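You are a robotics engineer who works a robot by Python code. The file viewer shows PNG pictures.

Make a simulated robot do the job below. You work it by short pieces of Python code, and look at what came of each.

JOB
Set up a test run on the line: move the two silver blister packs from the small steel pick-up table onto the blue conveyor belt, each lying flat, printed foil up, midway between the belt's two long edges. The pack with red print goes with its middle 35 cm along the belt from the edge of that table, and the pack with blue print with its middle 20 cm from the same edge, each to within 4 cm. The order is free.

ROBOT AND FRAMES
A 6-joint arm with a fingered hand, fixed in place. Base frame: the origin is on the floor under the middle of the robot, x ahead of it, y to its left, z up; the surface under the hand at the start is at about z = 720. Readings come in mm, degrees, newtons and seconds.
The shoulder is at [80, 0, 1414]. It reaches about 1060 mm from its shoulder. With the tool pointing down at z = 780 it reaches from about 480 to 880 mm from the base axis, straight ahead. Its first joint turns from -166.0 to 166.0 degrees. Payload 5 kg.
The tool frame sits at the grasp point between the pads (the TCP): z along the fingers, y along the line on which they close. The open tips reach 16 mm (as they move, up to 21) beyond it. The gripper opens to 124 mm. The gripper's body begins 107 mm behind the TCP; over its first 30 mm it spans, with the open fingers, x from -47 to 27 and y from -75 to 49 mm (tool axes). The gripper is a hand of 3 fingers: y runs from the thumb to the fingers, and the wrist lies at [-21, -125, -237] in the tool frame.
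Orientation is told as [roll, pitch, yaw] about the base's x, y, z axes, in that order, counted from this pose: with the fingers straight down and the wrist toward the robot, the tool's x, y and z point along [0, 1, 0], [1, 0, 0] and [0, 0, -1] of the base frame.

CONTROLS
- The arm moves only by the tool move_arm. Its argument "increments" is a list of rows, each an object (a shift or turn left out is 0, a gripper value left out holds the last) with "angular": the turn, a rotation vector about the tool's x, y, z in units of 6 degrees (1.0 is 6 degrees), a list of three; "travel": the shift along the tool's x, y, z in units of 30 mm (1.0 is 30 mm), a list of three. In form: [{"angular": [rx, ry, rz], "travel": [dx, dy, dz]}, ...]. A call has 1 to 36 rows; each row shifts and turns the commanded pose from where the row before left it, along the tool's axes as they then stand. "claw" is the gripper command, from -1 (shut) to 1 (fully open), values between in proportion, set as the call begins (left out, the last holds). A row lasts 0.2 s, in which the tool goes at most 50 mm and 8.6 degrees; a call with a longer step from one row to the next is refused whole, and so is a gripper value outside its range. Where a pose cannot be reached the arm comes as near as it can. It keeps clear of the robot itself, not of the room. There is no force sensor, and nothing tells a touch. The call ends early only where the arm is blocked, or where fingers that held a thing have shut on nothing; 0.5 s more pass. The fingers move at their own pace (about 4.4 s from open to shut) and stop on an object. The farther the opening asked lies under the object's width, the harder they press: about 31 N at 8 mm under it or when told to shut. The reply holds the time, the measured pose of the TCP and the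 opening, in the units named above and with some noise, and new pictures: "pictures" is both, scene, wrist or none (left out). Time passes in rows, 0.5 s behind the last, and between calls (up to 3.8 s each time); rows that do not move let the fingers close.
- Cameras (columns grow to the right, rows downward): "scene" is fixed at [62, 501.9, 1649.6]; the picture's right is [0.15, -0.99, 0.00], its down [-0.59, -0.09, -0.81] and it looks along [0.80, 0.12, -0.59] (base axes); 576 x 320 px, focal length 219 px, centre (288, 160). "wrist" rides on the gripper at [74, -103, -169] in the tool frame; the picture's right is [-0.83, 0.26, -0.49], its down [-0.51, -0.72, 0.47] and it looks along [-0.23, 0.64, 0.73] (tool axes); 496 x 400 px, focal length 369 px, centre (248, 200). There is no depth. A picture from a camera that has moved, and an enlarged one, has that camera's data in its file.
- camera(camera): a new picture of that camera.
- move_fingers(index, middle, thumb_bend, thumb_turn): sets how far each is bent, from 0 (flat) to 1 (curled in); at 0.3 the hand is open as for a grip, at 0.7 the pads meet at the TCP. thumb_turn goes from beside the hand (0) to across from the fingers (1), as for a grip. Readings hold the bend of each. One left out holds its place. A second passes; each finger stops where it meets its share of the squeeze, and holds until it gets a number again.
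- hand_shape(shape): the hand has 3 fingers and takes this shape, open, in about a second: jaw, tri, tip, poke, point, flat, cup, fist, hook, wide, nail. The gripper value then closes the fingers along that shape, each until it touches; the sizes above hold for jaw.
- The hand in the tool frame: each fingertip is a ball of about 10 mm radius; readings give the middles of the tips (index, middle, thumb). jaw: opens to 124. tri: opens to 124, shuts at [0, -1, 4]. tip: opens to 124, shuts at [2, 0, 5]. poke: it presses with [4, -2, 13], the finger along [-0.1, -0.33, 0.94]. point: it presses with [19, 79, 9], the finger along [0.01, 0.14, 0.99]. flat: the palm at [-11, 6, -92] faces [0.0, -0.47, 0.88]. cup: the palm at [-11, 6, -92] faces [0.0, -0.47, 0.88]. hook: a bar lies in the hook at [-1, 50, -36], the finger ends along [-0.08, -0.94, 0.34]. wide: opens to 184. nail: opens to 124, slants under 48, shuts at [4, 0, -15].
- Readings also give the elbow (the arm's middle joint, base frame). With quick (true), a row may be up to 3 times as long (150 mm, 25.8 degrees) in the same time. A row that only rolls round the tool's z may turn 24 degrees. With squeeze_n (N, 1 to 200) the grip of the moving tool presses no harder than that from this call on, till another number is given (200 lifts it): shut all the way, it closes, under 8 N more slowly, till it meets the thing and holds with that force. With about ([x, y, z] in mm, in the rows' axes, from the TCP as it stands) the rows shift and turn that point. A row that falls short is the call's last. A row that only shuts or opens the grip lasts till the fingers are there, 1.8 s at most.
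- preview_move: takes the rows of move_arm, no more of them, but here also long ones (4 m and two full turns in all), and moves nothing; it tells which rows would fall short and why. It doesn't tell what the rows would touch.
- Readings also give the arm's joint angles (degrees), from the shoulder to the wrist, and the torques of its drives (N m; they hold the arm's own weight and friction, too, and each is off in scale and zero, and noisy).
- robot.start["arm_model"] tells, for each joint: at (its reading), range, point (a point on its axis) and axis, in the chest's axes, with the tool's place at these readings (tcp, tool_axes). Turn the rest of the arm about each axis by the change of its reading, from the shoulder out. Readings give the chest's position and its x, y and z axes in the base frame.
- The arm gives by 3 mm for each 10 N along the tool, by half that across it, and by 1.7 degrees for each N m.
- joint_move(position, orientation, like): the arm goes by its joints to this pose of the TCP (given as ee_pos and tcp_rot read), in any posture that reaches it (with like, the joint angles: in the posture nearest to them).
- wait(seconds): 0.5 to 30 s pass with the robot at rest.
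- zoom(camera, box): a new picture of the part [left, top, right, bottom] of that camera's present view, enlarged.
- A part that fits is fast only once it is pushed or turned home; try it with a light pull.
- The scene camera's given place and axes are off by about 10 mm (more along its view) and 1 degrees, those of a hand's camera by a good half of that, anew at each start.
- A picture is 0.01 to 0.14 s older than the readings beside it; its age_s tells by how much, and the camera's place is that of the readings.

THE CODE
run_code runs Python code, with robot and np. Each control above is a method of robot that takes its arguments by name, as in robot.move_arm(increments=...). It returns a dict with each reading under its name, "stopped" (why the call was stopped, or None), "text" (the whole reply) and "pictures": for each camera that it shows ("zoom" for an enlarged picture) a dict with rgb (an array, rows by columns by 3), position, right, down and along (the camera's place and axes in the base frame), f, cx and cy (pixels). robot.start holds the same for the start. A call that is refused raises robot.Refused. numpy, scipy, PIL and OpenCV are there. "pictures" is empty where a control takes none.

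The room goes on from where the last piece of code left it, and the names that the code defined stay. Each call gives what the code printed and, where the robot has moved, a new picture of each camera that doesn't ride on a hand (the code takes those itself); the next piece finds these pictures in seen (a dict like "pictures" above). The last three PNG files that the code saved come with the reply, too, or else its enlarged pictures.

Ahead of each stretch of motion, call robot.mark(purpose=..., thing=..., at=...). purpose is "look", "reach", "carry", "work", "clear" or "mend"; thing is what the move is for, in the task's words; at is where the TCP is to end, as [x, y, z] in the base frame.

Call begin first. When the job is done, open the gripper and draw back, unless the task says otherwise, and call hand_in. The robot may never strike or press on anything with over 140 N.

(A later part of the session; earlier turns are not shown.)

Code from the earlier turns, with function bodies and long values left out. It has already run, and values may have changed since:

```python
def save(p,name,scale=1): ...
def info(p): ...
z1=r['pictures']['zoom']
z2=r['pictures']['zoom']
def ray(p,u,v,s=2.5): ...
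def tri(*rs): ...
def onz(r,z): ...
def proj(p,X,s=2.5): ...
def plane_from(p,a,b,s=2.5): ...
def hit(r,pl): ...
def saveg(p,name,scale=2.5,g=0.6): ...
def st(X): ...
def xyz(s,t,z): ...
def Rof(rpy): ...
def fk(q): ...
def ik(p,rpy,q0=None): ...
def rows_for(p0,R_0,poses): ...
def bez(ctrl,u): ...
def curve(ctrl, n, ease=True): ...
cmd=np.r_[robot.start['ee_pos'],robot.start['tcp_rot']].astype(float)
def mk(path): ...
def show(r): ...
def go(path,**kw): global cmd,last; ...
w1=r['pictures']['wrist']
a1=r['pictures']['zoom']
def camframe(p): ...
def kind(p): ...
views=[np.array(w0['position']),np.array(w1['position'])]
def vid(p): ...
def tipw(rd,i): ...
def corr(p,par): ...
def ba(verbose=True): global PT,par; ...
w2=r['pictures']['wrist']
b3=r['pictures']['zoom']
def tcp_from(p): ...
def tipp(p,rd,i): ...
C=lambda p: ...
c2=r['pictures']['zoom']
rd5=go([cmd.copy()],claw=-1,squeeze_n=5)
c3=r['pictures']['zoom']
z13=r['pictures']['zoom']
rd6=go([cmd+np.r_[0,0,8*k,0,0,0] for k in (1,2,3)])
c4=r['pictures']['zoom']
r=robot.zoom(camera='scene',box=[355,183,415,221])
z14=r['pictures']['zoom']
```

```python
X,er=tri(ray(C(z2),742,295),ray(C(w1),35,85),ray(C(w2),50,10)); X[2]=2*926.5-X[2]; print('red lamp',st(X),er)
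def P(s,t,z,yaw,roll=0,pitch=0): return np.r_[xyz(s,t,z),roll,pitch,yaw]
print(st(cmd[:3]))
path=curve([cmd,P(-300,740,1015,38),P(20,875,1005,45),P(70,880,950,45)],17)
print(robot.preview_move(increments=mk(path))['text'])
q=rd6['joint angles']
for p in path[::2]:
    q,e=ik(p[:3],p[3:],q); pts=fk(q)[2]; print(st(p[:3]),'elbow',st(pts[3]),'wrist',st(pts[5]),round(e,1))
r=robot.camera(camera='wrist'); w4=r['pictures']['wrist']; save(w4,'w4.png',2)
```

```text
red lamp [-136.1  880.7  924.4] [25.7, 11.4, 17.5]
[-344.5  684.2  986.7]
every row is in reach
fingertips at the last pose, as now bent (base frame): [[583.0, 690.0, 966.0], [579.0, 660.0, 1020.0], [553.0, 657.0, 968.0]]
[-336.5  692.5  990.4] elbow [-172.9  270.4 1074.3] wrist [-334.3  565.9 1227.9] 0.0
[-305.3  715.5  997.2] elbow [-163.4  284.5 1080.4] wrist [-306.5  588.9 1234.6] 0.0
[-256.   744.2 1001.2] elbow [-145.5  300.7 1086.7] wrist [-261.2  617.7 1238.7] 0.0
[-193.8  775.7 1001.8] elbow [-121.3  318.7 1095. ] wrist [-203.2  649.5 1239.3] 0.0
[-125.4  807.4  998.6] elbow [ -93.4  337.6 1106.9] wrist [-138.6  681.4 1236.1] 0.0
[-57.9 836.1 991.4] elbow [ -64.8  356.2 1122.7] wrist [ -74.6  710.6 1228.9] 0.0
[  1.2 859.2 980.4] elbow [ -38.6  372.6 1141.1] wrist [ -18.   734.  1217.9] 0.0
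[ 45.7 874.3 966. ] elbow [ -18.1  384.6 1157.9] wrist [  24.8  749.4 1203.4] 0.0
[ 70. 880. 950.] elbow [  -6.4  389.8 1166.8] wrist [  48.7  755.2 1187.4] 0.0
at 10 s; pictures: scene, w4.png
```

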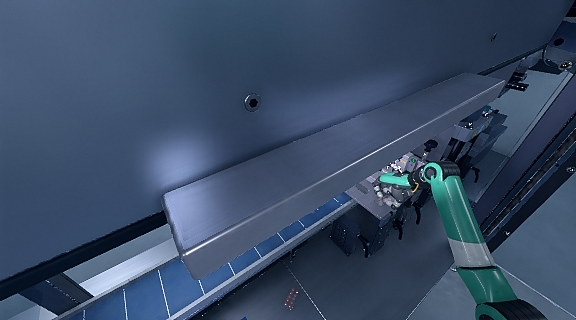

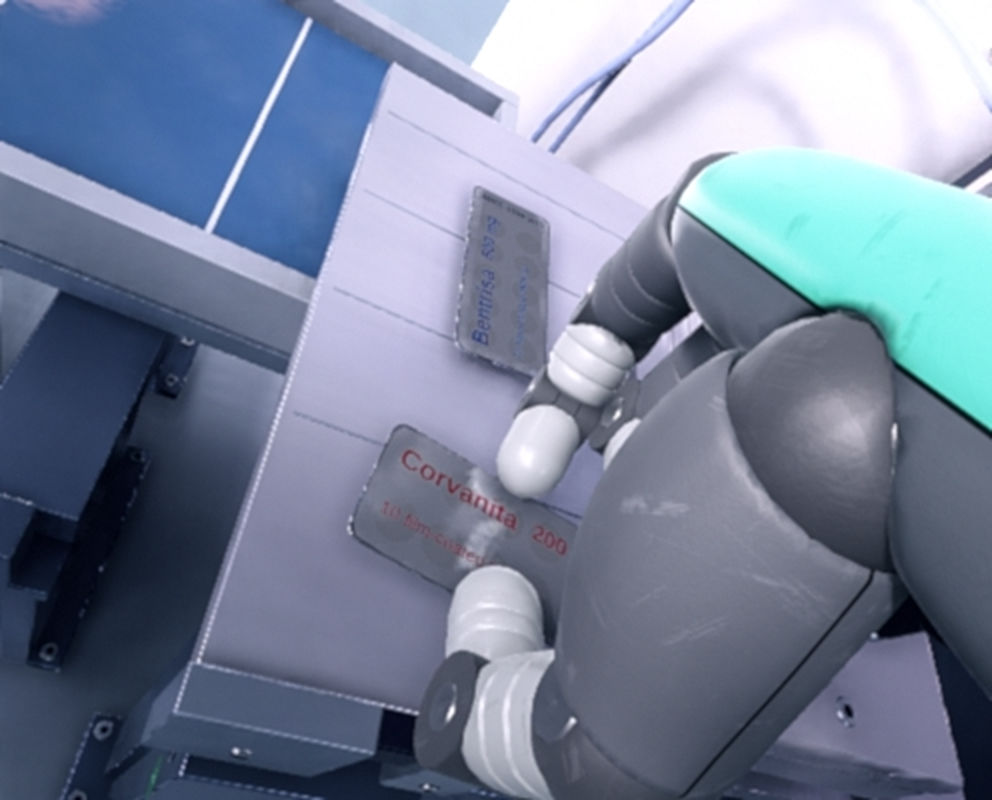

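```python
path=curve([cmd,P(-300,740,1008,38),P(20,875,985,45),P(70,880,948,45)],19)
rd7=go(path)
r=robot.camera(camera='wrist'); w5=r['pictures']['wrist']; save(w5,'w5.png',2.5); print(*tcp_from(w5), st(tcp_from(w5)[0]))
r=robot.zoom(camera='scene',box=[220,170,400,280]); z15=r['pictures']['zoom']; saveg(z15,'z15.png',g=0.8)
```

```text
stopped None
t 14.2
ee_pos [571.9, 669.9, 948.9]
tcp_rot [-0.1, -0.3, 45.1]
grip_width 24.9
bend [0.72, 1.0, 0.5, 1.0]
fingertips [[4.7, 21.1, -15.0], [-13.0, -3.0, -69.0], [2.8, -23.9, -16.6]]
joint angles [-53.6, 47.8, 0.0, 51.7, -5.9, -62.8, 9.5]
joint torques [-0.06, 36.06, -0.48, 7.23, 0.04, 1.34, 0.13]
elbow [277.9, 269.2, 1163.3]
[572.1 672.1 948.3] [-0.2 -0.2 45. ] [ 70.7 879.7 948.3]
at 14 s; pictures: scene, w5.png, z15.png
```

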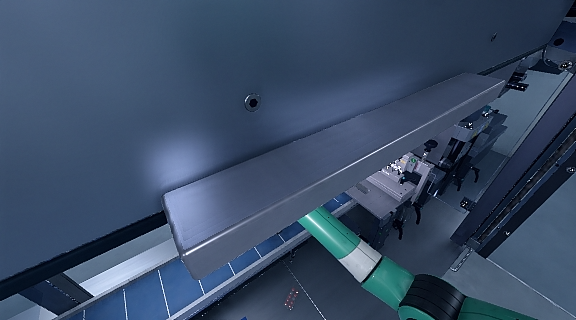

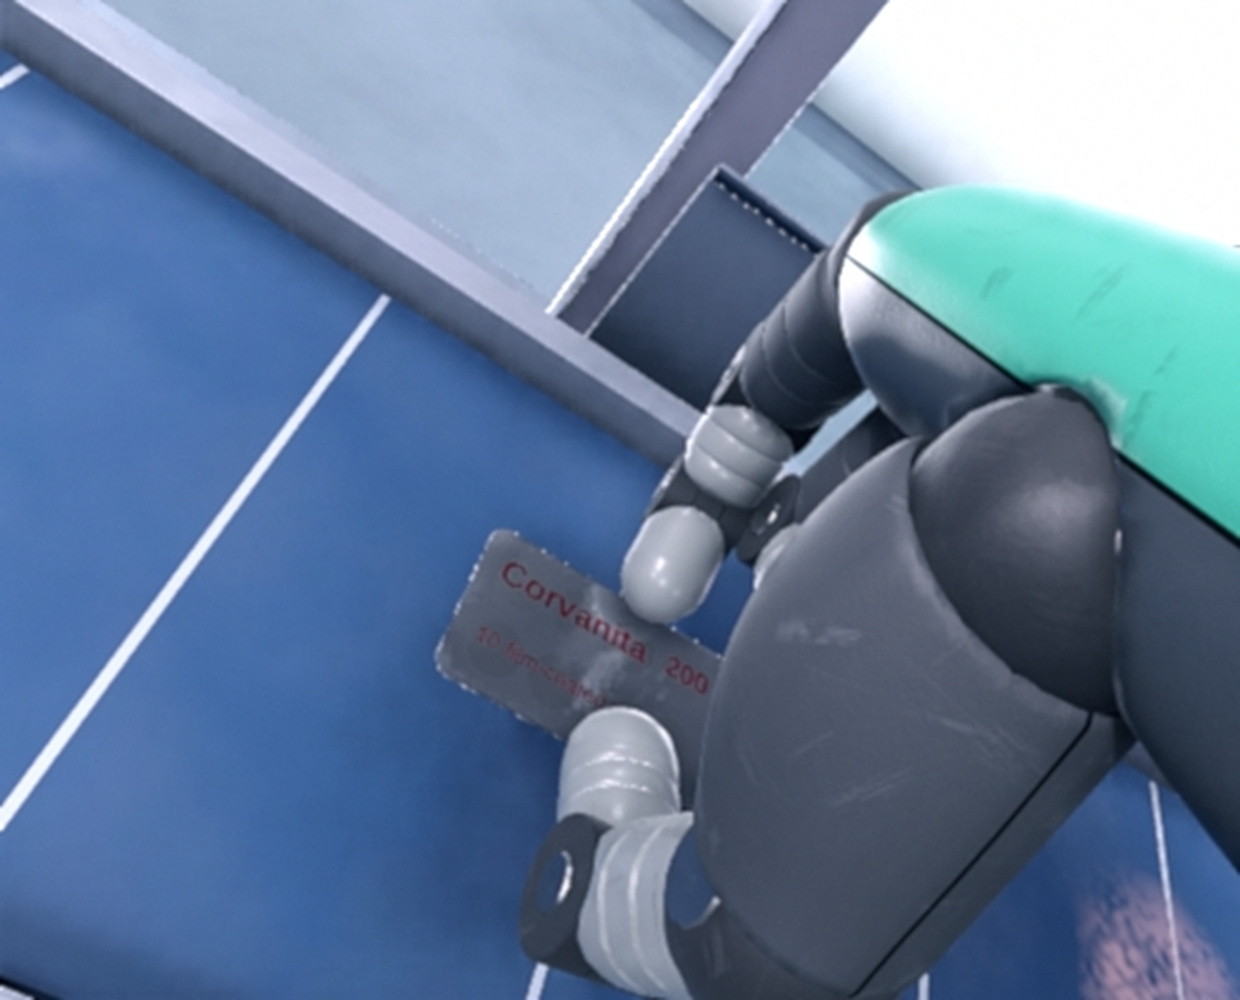

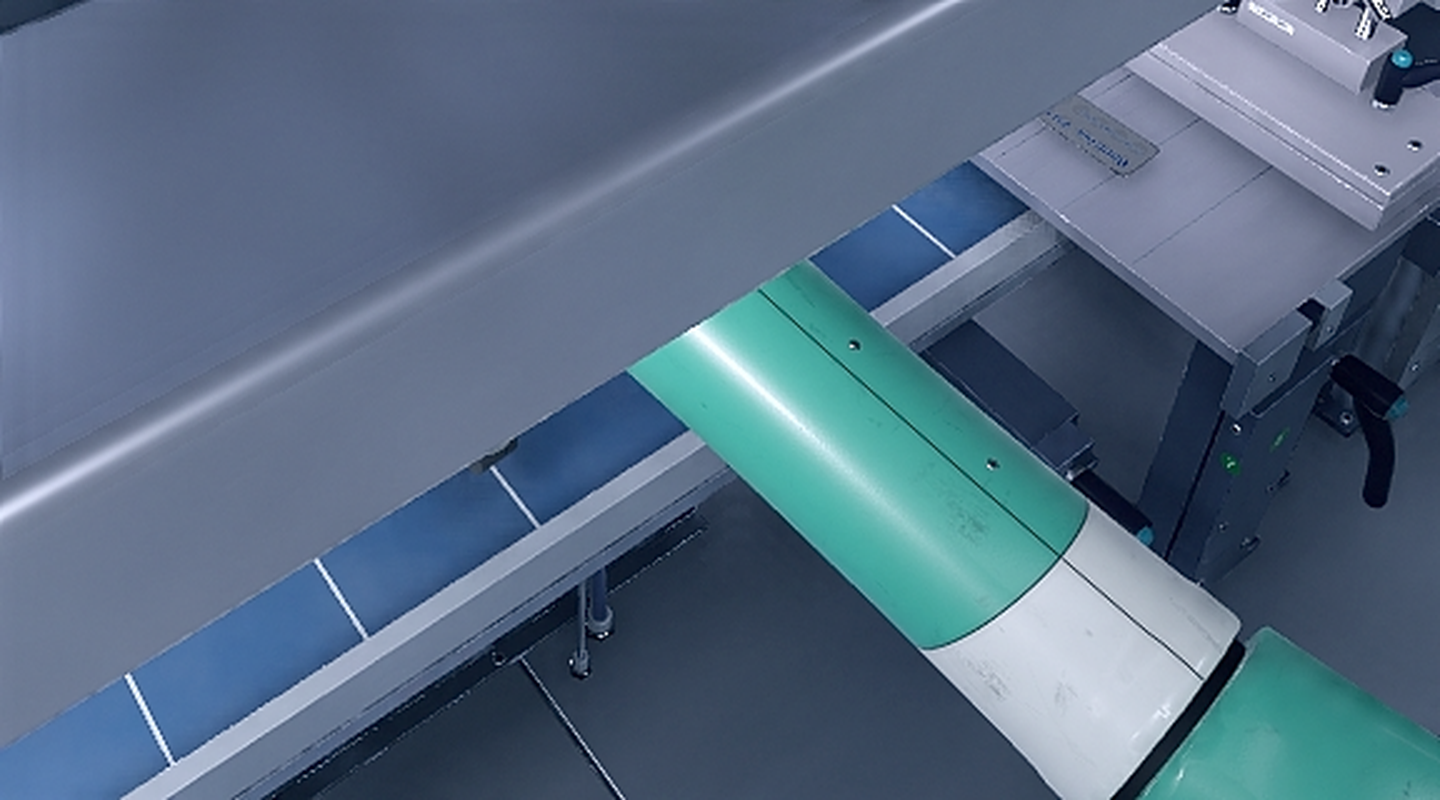

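```python
def C(p):
    if kind(p)=='scene' or np.linalg.norm(np.array(p['position'])-views[vid(p)])<1: return corr(p,par)
    pp=par.copy(); pp[12:]=0; return corr(p,pp)
for zb in (922,926,930):
    print(zb,[st(onz(ray(C(w5),*uv),zb))[:2] for uv in [(27,68),(386,297),(0,820),(534,995),(924,990),(1155,785),(1178,995)]])
print('near rail',st(onz(ray(C(w5),0,980),944)),st(onz(ray(C(w5),45,1000),944)))
print('far rail top inner',st(onz(ray(C(w5),30,0),944)),st(onz(ray(C(w5),690,440),944)))
pl=plane_from(C(w5),(386,297),(0,820))
for uv in [(317,560),(366,637)]: print(st(hit(ray(C(z2),*uv),pl)))
pl=plane_from(C(w1),(103,11),(0,192))
for uv in [(1155,785),(1178,995)]: print(st(hit(ray(C(w5),*uv),pl)))
t5,e5=tcp_from(w5); R5=Rof(e5)
for uv in [(497,524),(431,668)]: print(R5.T@(onz(ray(C(w5),*uv),t5[2]+10)-t5))
r=robot.zoom(camera='wrist',box=[0,290,136,400]); save(r['pictures']['zoom'],'d1.png',2); d1=r['pictures']['zoom']
r=robot.zoom(camera='wrist',box=[110,80,210,160]); save(r['pictures']['zoom'],'d2.png',2); d2=r['pictures']['zoom']
```

```text
922 [array([264.6, 971.4]), array([161.8, 971.2]), array([161.6, 815.5]), array([ 58.5, 825. ]), array([-44.8, 863.7]), array([-150. ,  971.5]), array([-147.3,  899.6])]
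926 [array([262. , 967.4]), array([161.3, 967.1]), array([161.2, 814.7]), array([ 60.2, 824. ]), array([-41. , 861.9]), array([-143.9,  967.5]), array([-141.3,  897.1])]
930 [array([259.4, 963.3]), array([160.8, 963.1]), array([160.7, 814. ]), array([ 61.9, 823.1]), array([-37.1, 860.1]), array([-137.9,  963.5]), array([-135.3,  894.5])]
near rail [146.3 793.2 944. ] [139.7 793.  944. ]
far rail top inner [263.1 968.9 944. ] [ 70.5 966.  944. ]
[162.  854.8 919.1]
[162.  805.2 918.4]
[-139.4  964.5  929. ]
[-139.1  896.1  927.5]
[ 41.8  15.6 -10.1]
[ 41.5 -20.6 -10.2]
at 14 s; pictures: d1.png, d2.png
```

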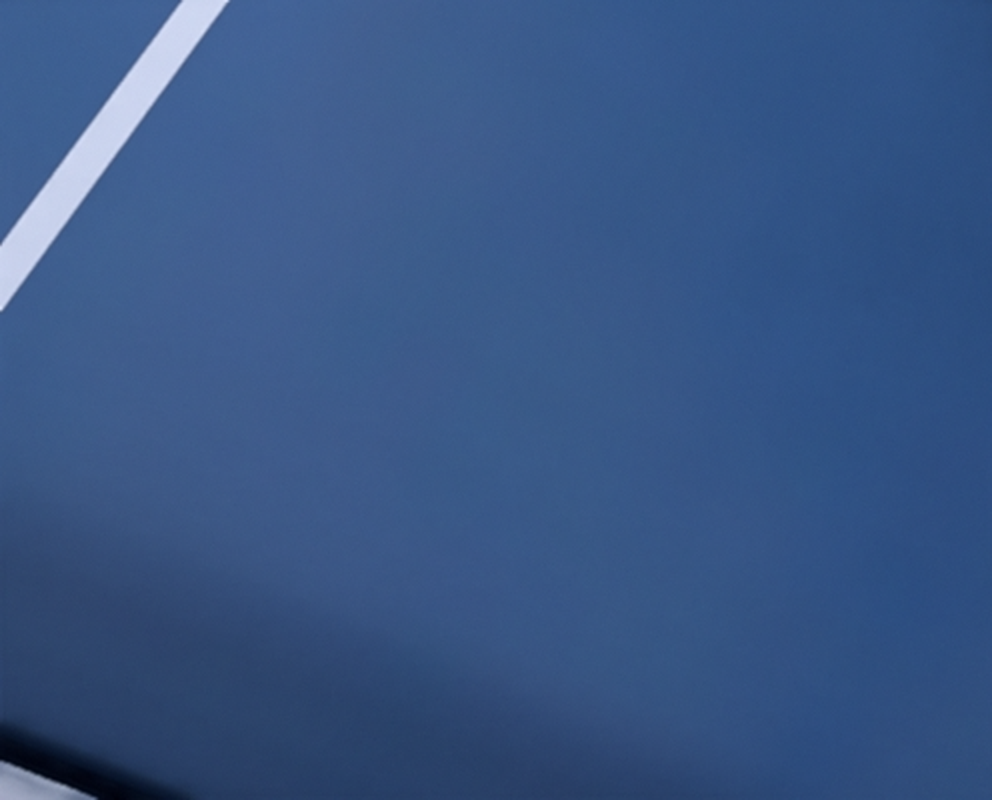

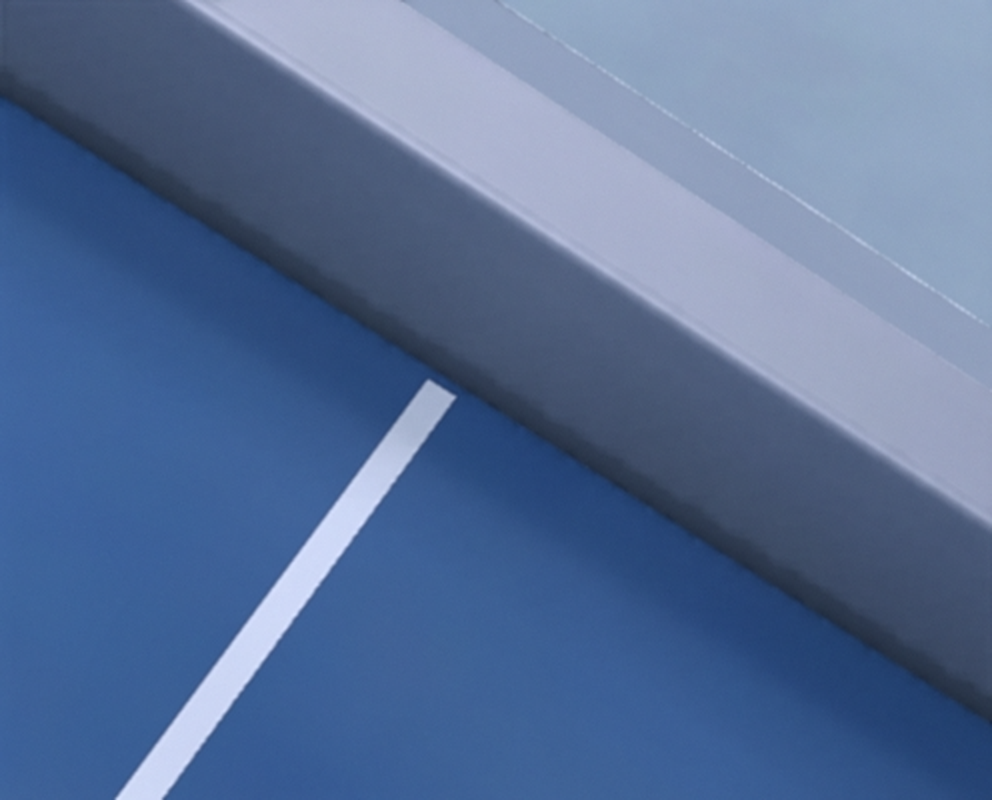

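```python
robot.mark(purpose='carry',thing='blister pack with red print',at=[float(x) for x in xyz(70.5,882.5,922)])
rd8=go(curve([cmd,P(70.5,882.5,938,45),P(70.5,882.5,922,45)],4))
r=robot.camera(camera='wrist'); w6=r['pictures']['wrist']; save(w6,'w6.png',2.5); print(*tcp_from(w6), st(tcp_from(w6)[0]))
```

```text
stopped None
t 15.4
ee_pos [573.5, 673.6, 925.4]
tcp_rot [-0.1, -0.3, 45.1]
grip_width 24.7
bend [0.72, 1.0, 0.5, 1.0]
fingertips [[4.7, 21.1, -15.0], [-13.0, -3.0, -69.0], [2.8, -23.9, -16.6]]
joint angles [-53.6, 48.5, 0.0, 46.6, -6.1, -58.4, 9.9]
joint torques [0.04, 34.27, -0.67, 6.19, -0.11, 1.26, 0.24]
elbow [281.5, 272.1, 1169.7]
[575.  674.8 924.4] [-0.1 -0.3 45.1] [ 70.6 883.8 924.4]
at 15 s; pictures: scene, w6.png
```

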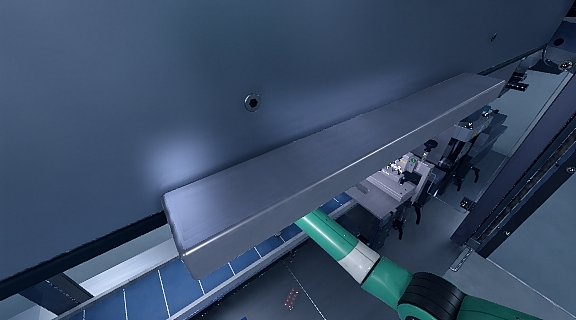

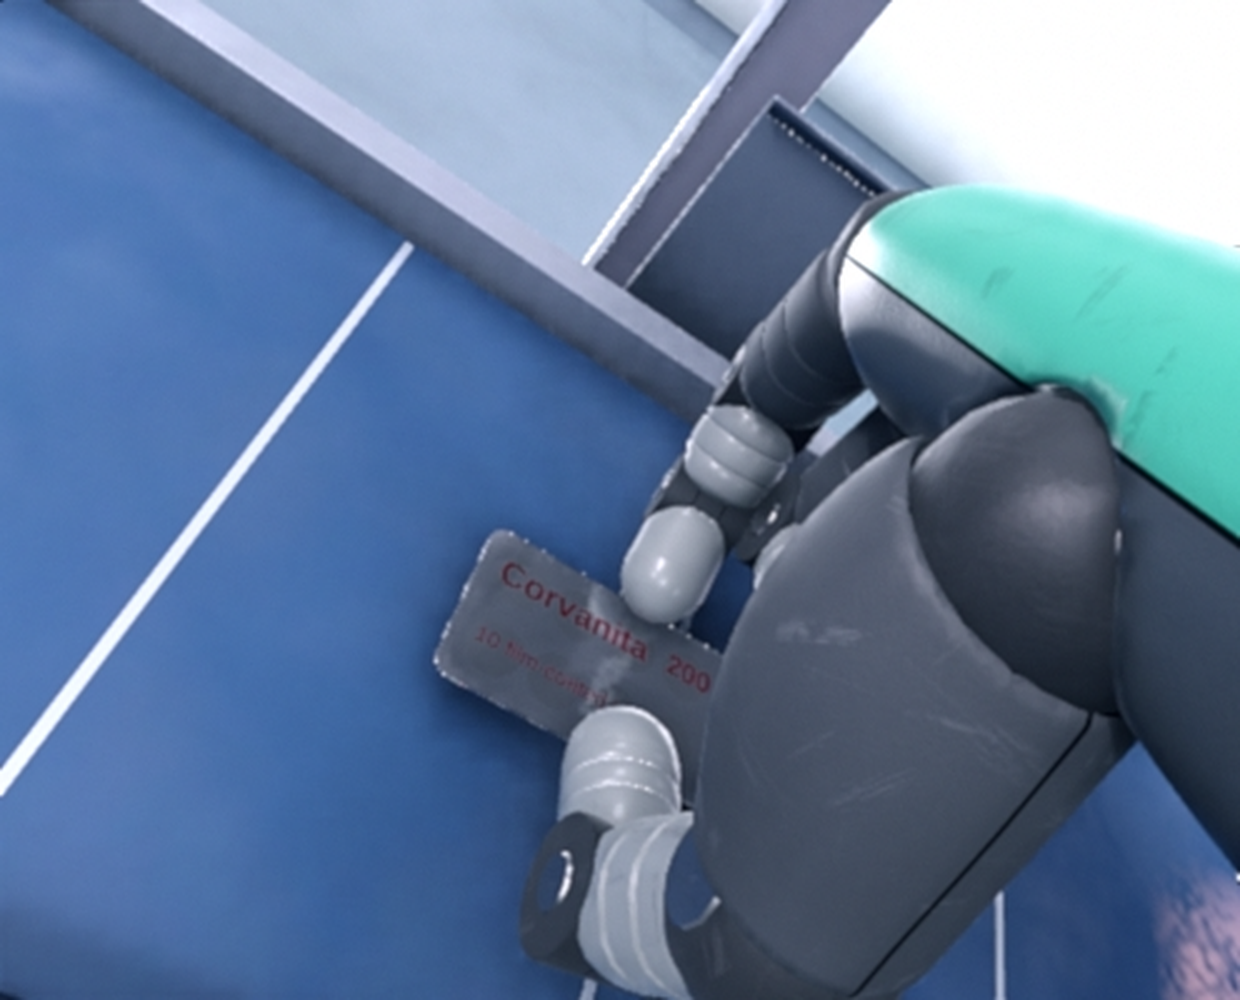

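```python
robot.mark(purpose='clear',thing='blister pack with red print',at=[float(x) for x in xyz(70.5,882.5,960)])
rd9=go([cmd.copy()],claw=-0.2)
r=robot.camera(camera='wrist'); w7=r['pictures']['wrist']; save(w7,'w7.png',2.5); print(*tcp_from(w7), st(tcp_from(w7)[0]))
r=robot.zoom(camera='scene',box=[360,140,440,200]); z16=r['pictures']['zoom']; saveg(z16,'z16.png',g=0.9)
```

```text
stopped None
t 16.9
ee_pos [573.2, 673.0, 923.8]
tcp_rot [-0.1, -0.3, 45.1]
grip_width 49.4
bend [0.63, 0.93, 0.44, 1.0]
fingertips [[2.6, 35.0, -14.3], [-13.3, -4.6, -58.1], [3.1, -35.8, -15.2]]
joint angles [-53.5, 48.5, 0.0, 46.5, -6.0, -58.2, 9.9]
joint torques [0.09, 35.51, -0.2, 7.68, -0.12, 1.09, 0.23]
elbow [280.6, 270.0, 1168.0]
[574.6 672.9 921.7] [-0.  -0.3 45.1] [ 69.5 882.1 921.7]
at 17 s; pictures: scene, w7.png, z16.png
```

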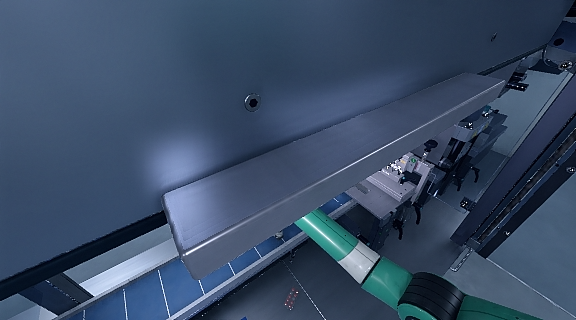

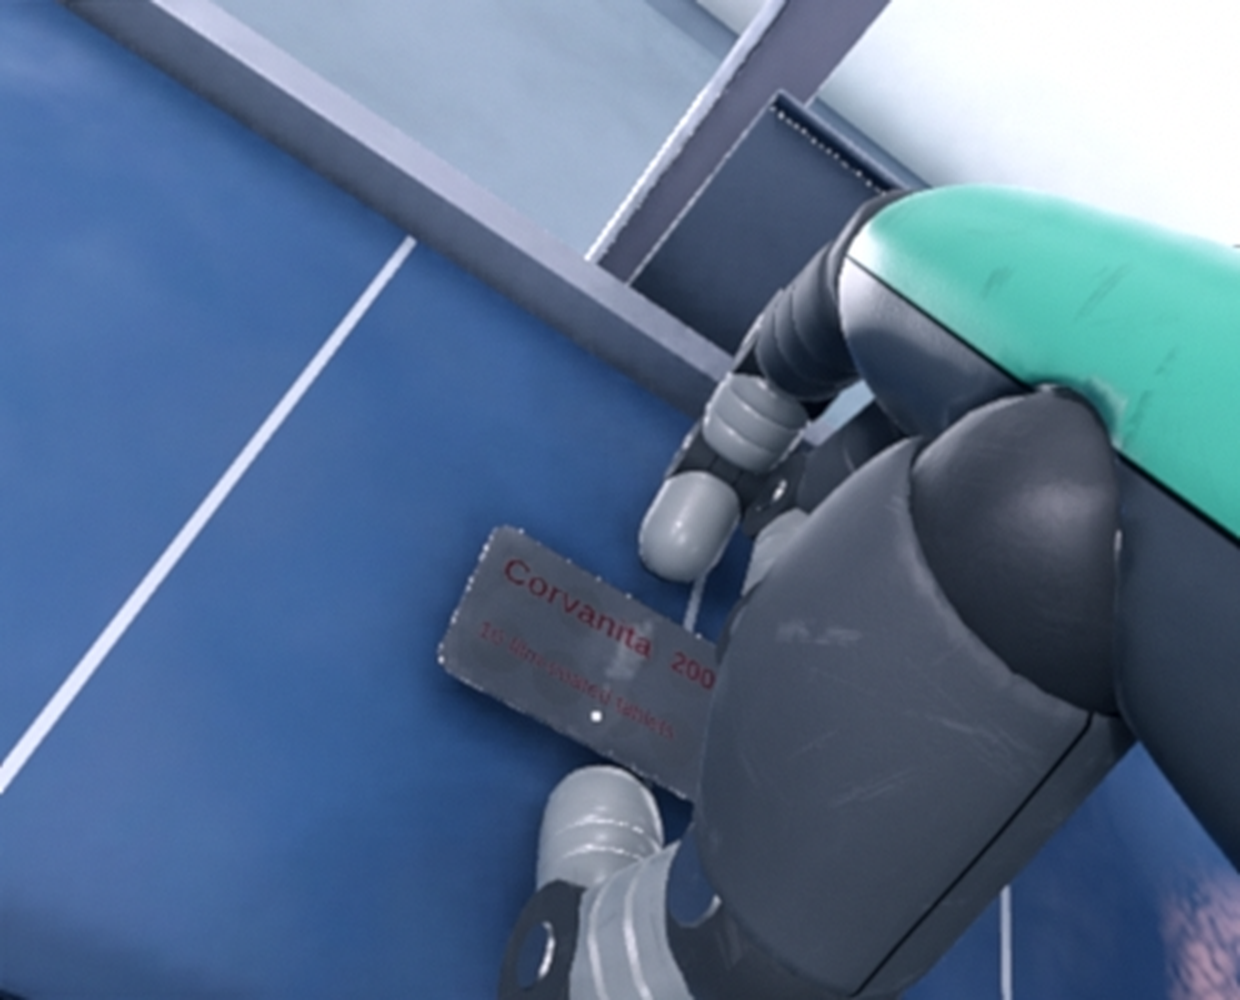

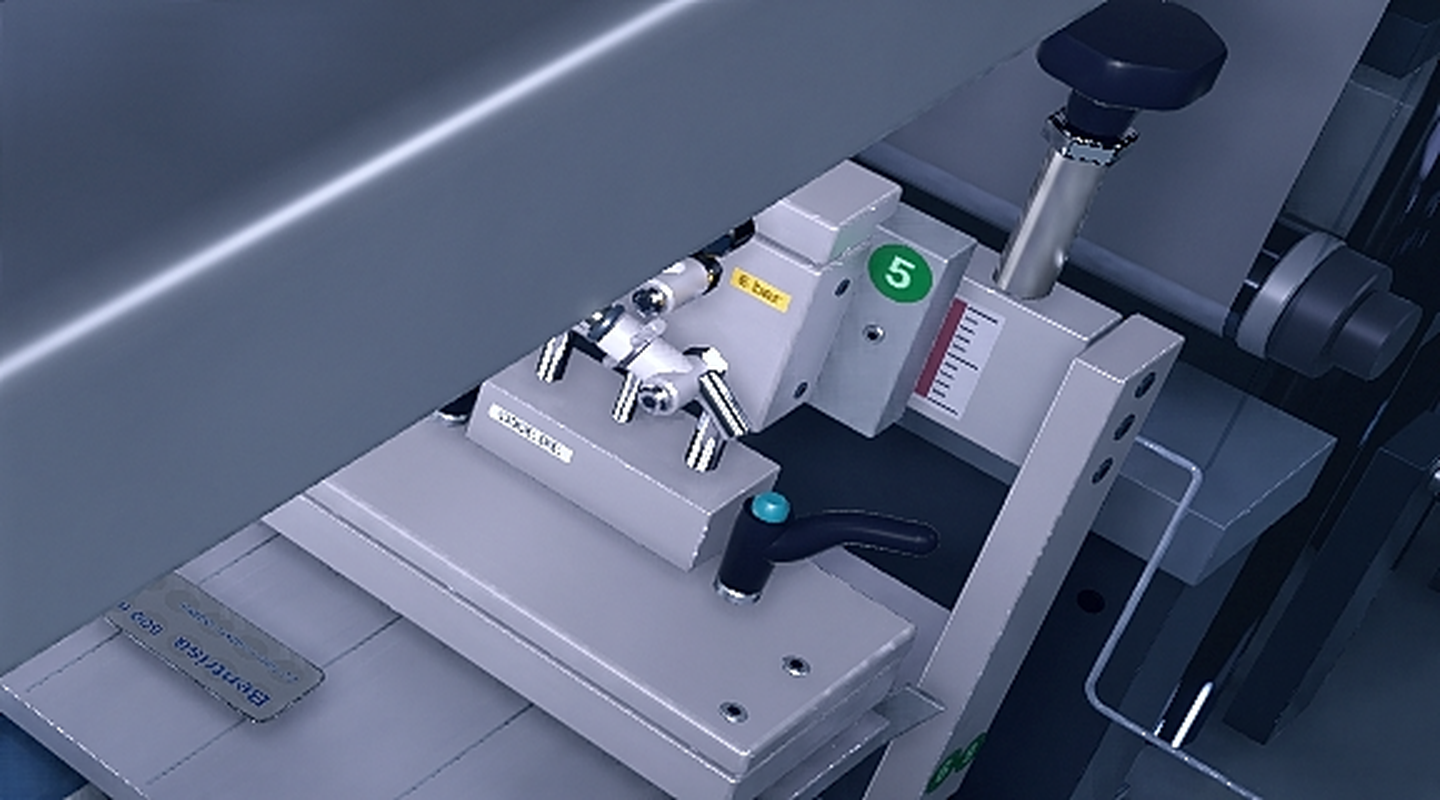

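```python
def curve_match(pa,uv,pb,poly):
    ra=ray(C(pa),*uv); best=None
    for a,b in zip(poly[:-1],poly[1:]):
        for f in np.linspace(0,1,30):
            q=np.array(a)*(1-f)+np.array(b)*f
            X,e=tri(ra,ray(C(pb),*q))
            if best is None or e[0]<best[1]: best=(st(X),e[0],q)
    return best
poly=[(530,210),(555,170),(580,143),(620,115),(650,80),(680,45),(705,28),(750,30)]
for uv in [(660,170),(700,135),(750,100),(800,52),(850,5)]: print(curve_match(w2,uv,w1,poly))
X,e=tri(ray(C(z14),488,368),ray(C(c4),322,200)); t4,e4=tcp_from(c4); print(Rof(e4).T@(X-t4),e)
X,e=tri(ray(C(z14),617,502),ray(C(c4),150,575)); print(Rof(e4).T@(X-t4),e)
for n,uv in [('die base far',(467,435)),('die base near',(694,568)),('lever2',(452,412)),('plate top edge',(320,482)),('plate top near',(746,757))]: print(n,st(onz(ray(C(z16),*uv),1011)))
pl=plane_from(C(a1),(965,0),(962,640))
for uv in [(555,113),(1103,478)]: print('plate low edge',st(hit(ray(C(z1),*uv),pl)))
for n in ['blue1','blue2','blue3','blue4']: print(n,st(PT[n]))
cb=C(b3); print('pockets mid',st((onz(ray(cb,935,255),975.5)+onz(ray(cb,1048,300),975.5))/2))
for p in [P(-314,797,1030,-46.5),P(-314,797,980,-46.5),P(-311,797,963,-46.5),P(-80,880,922,45),P(-80,880,922,20),P(-80,880,922,0)]:
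    q,e=ik(p[:3],p[3:]); print(p,q,round(e,1))
```

```text
(array([-382.6, 1005.3,  926.9]), 0.7, array([552.4, 174.1]))
(array([-314.8,  778.6, 1075.2]), 0.0, array([539.5, 194.8]))
(array([-384.9,  969.7,  997.9]), 0.0, array([610.3, 121.8]))
(array([-345.4,  846.4, 1073.8]), 0.0, array([615.9, 117.9]))
(array([-405.9, 1002.2, 1039.2]), 0.0, array([681.7,  43.8]))
[41.1 16.1 -9.1] [0.1, 0.1]
[ 40.5 -18.6  -6.7] [0.4, 0.4]
die base far [-459.1  789.8 1011. ]
die base near [-461.4  706.5 1011. ]
lever2 [-465.4  800.3 1011. ]
plate top edge [-399.3  803.5 1011. ]
plate top near [-399.6  649.5 1011. ]
plate low edge [-401.9  821.3  979.4]
plate low edge [-400.5  649.2  981. ]
blue1 [-326.7  760.2  975.3]
blue2 [-362.5  761.9  975.5]
blue3 [-360.5  847.   975.5]
blue4 [-324.1  845.2  975.5]
pockets mid [-343.5  798.6  975.5]
[ 785.6  341.5 1030.     0.     0.   -46.5] [-34.6  56.3   0.   47.9 -36.7 -96.1  74.4] 0.0
[785.6 341.5 980.    0.    0.  -46.5] [-34.6  55.3   0.   42.2 -36.5 -90.6  78.5] 0.0
[783.5 343.7 963.    0.    0.  -46.5] [-34.8  55.1   0.   39.8 -36.5 -88.8  80.1] 0.0
[678.8 565.7 922.    0.    0.   45. ] [-41.3  46.7   0.   49.7   2.6 -59.5  -4.2] 0.0
[678.8 565.7 922.    0.    0.   20. ] [-45.8  47.    0.   49.2 -17.1 -63.1  29. ] 0.0
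[678.8 565.7 922.    0.    0.    0. ] [-48.9  52.2   0.   39.2 -29.3 -67.9  54.4] 0.0
at 17 s; pictures: none, as the robot has not moved
```

```python
robot.mark(purpose='clear',thing='blister pack with red print',at=[float(x) for x in xyz(35,870,990)])
path=curve([cmd,P(70.5,882.5,960,45),P(68,882,978,44),P(35,870,990,40)],6,ease=False)
rd10=go(path,claw=0.13)
r=robot.camera(camera='wrist'); w8=r['pictures']['wrist']; save(w8,'w8.png',2.5); print(*tcp_from(w8), st(tcp_from(w8)[0]))
path=curve([cmd,P(-100,820,1045,5),P(-285,797,1050,-43.5),P(-308,797,1015,-43.5)],17)
print(robot.preview_move(increments=mk(path))['text'])
print(max(np.linalg.norm(x['angular'])*6 for x in mk(path)),max(np.linalg.norm(x['travel'])*30 for x in mk(path)))
q=rd10['joint angles']
for p in path[::2]:
    q,e=ik(p[:3],p[3:],q); pts=fk(q)[2]; print(st(p[:3]),round(p[5]),q,'wrist',st(pts[5]),round(e,1))
```

```text
stopped None
t 18.8
ee_pos [588.8, 640.2, 990.7]
tcp_rot [0.0, -0.4, 40.1]
grip_width 70.7
bend [0.48, 0.93, 0.49, 1.0]
fingertips [[0.5, 43.8, 3.7], [-13.9, -3.8, -57.2], [-0.8, -46.1, 3.7]]
joint angles [-51.7, 46.1, 0.0, 61.4, -7.4, -70.8, 11.8]
joint torques [-0.52, 35.56, -0.49, 6.95, -0.2, 1.06, 0.27]
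elbow [284.7, 254.5, 1156.1]
[591.2 640.7 991.1] [ 0.  -0.4 40. ] [ 35.  871.1 991.1]
every row is in reach
fingertips at the last pose, as now bent (base frame): [[812.0, 315.0, 1012.0], [769.0, 338.0, 1073.0], [746.0, 377.0, 1013.0]]
7.00583427859252 28.308615596221866
[ 26.6 866.9 993.3] 38 [-51.5  45.9   0.   62.4  -8.6 -72.3  13.6] wrist [  21.   740.4 1230.8] 0.0
[  -0.8  857.7 1003.1] 31 [-50.6  44.6   0.   66.4 -12.2 -76.   19.1] wrist [   9.3  731.5 1240.5] 0.0
[ -40.9  845.8 1014.7] 20 [-49.2  43.7   0.   70.1 -17.1 -80.7  26.6] wrist [  -8.2  723.4 1252.2] 0.0
[ -90.5  833.1 1025.6] 8 [-47.2  43.6   0.   71.9 -22.6 -85.8  35.3] wrist [ -31.4  721.  1263. ] 0.0
[-144.9  821.2 1033.5] -6 [-44.6  44.8   0.   70.9 -27.9 -90.3  44.5] wrist [ -60.7  726.6 1270.9] 0.0
[-198.8  811.2 1037.1] -20 [-41.8  47.1   0.   67.2 -32.1 -93.9  53.6] wrist [ -94.9  738.9 1274.5] 0.0
[-247.1  803.6 1035.6] -32 [-38.9  50.    0.   61.3 -34.8 -95.9  62. ] wrist [-130.7  753.8 1273.1] 0.0
[-285.1  798.8 1028.8] -40 [-36.5  52.7   0.   54.7 -36.  -96.1  68.8] wrist [-162.6  766.5 1266.3] 0.0
[-308.  797. 1015.] -44 [-34.9  54.2   0.   49.8 -36.2 -94.3  72.4] wrist [-183.8  772.3 1252.5] 0.0
at 19 s; pictures: scene, w8.png
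```

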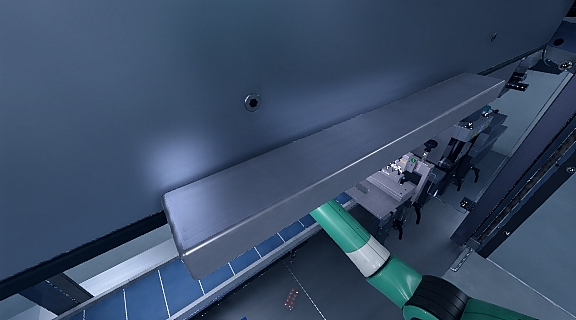

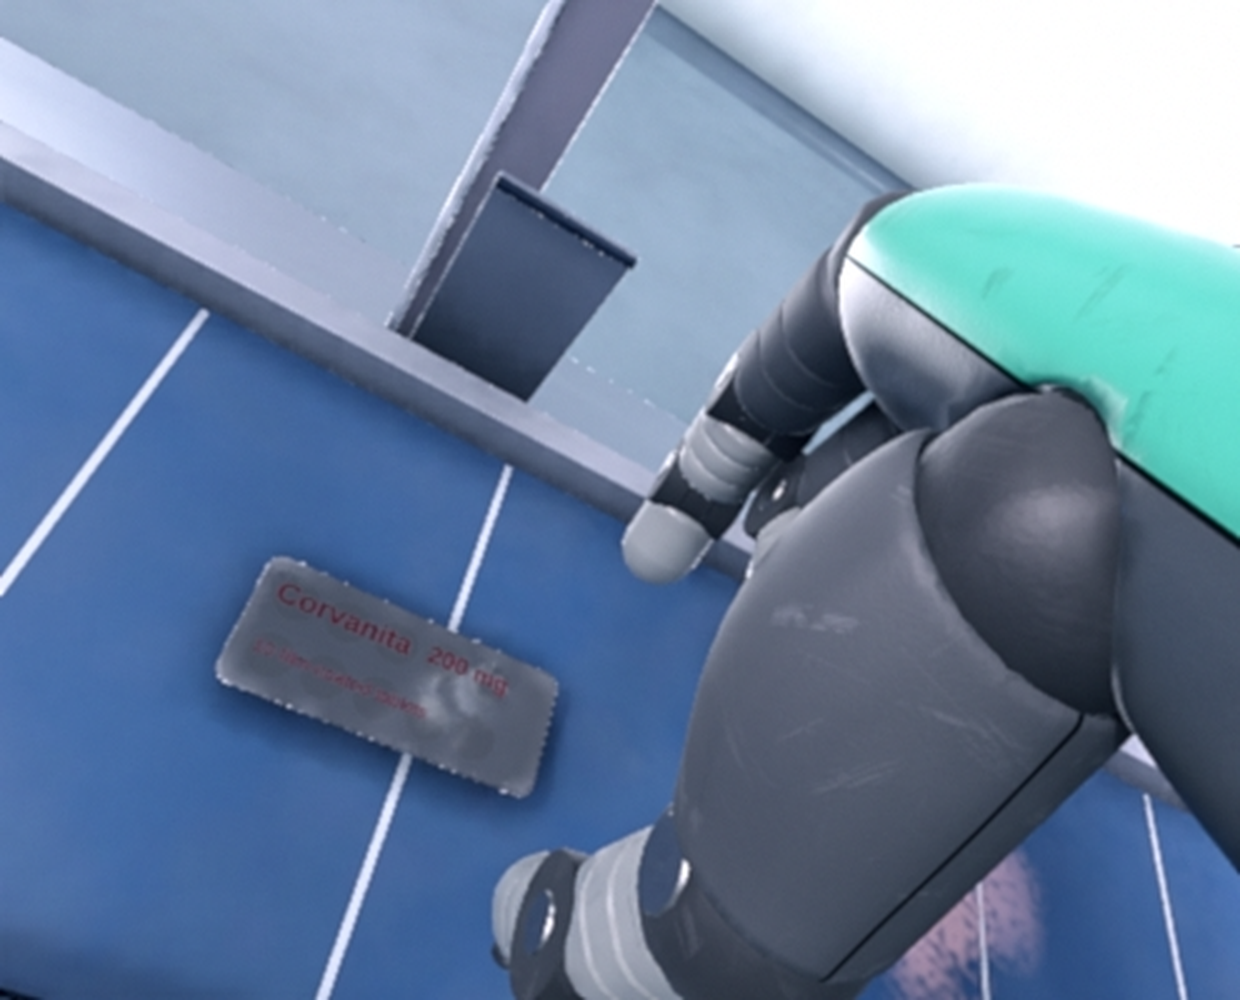

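```python
cs=[st(onz(ray(C(w8),*uv),933.5)) for uv in [(273,552),(562,676),(527,802),(211,676)]]; print(cs,np.mean(cs,axis=0))
robot.mark(purpose='reach',thing='blister pack with blue print',at=[float(x) for x in xyz(-316,798.5,983)])
path=curve([cmd,P(-100,820,1018,5),P(-270,797,1030,-43.5),P(-315,798,1015,-43.5)],16)
rd11=go(path,claw=0.7)
r=robot.camera(camera='wrist'); w9=r['pictures']['wrist']; save(w9,'w9.png',2.5); print(*tcp_from(w9), st(tcp_from(w9)[0]))
r=robot.zoom(camera='wrist',box=[120,130,330,300]); e1=r['pictures']['zoom']; save(e1,'e1.png',2.5)
r=robot.zoom(camera='scene',box=[335,168,405,212]); z17=r['pictures']['zoom']; saveg(z17,'z17.png',g=0.8)
```

```text
[array([112.7, 900.5, 933.5]), array([ 26.9, 902.2, 933.5]), array([ 27.8, 864.3, 933.5]), array([111.9, 864.2, 933.5])] [ 69.8 882.8 933.5]
stopped None
t 22.4
ee_pos [786.9, 342.9, 1017.2]
tcp_rot [0.1, 0.1, -43.4]
grip_width 105.9
bend [0.35, 0.93, 0.36, 0.98]
fingertips [[0.8, 62.6, 5.4], [-13.9, -3.8, -57.2], [-0.6, -63.1, 4.5]]
joint angles [-34.3, 54.8, 0.0, 48.6, -35.9, -93.5, 72.3]
joint torques [-0.14, 36.71, -0.82, 6.33, -1.28, 0.45, 0.17]
elbow [380.2, 204.4, 1206.1]
[ 788.4  339.3 1015.5] [  0.2   0.1 -43.5] [-317.5  797.4 1015.5]
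at 22 s; pictures: scene, w9.png, e1.png, z17.png
```

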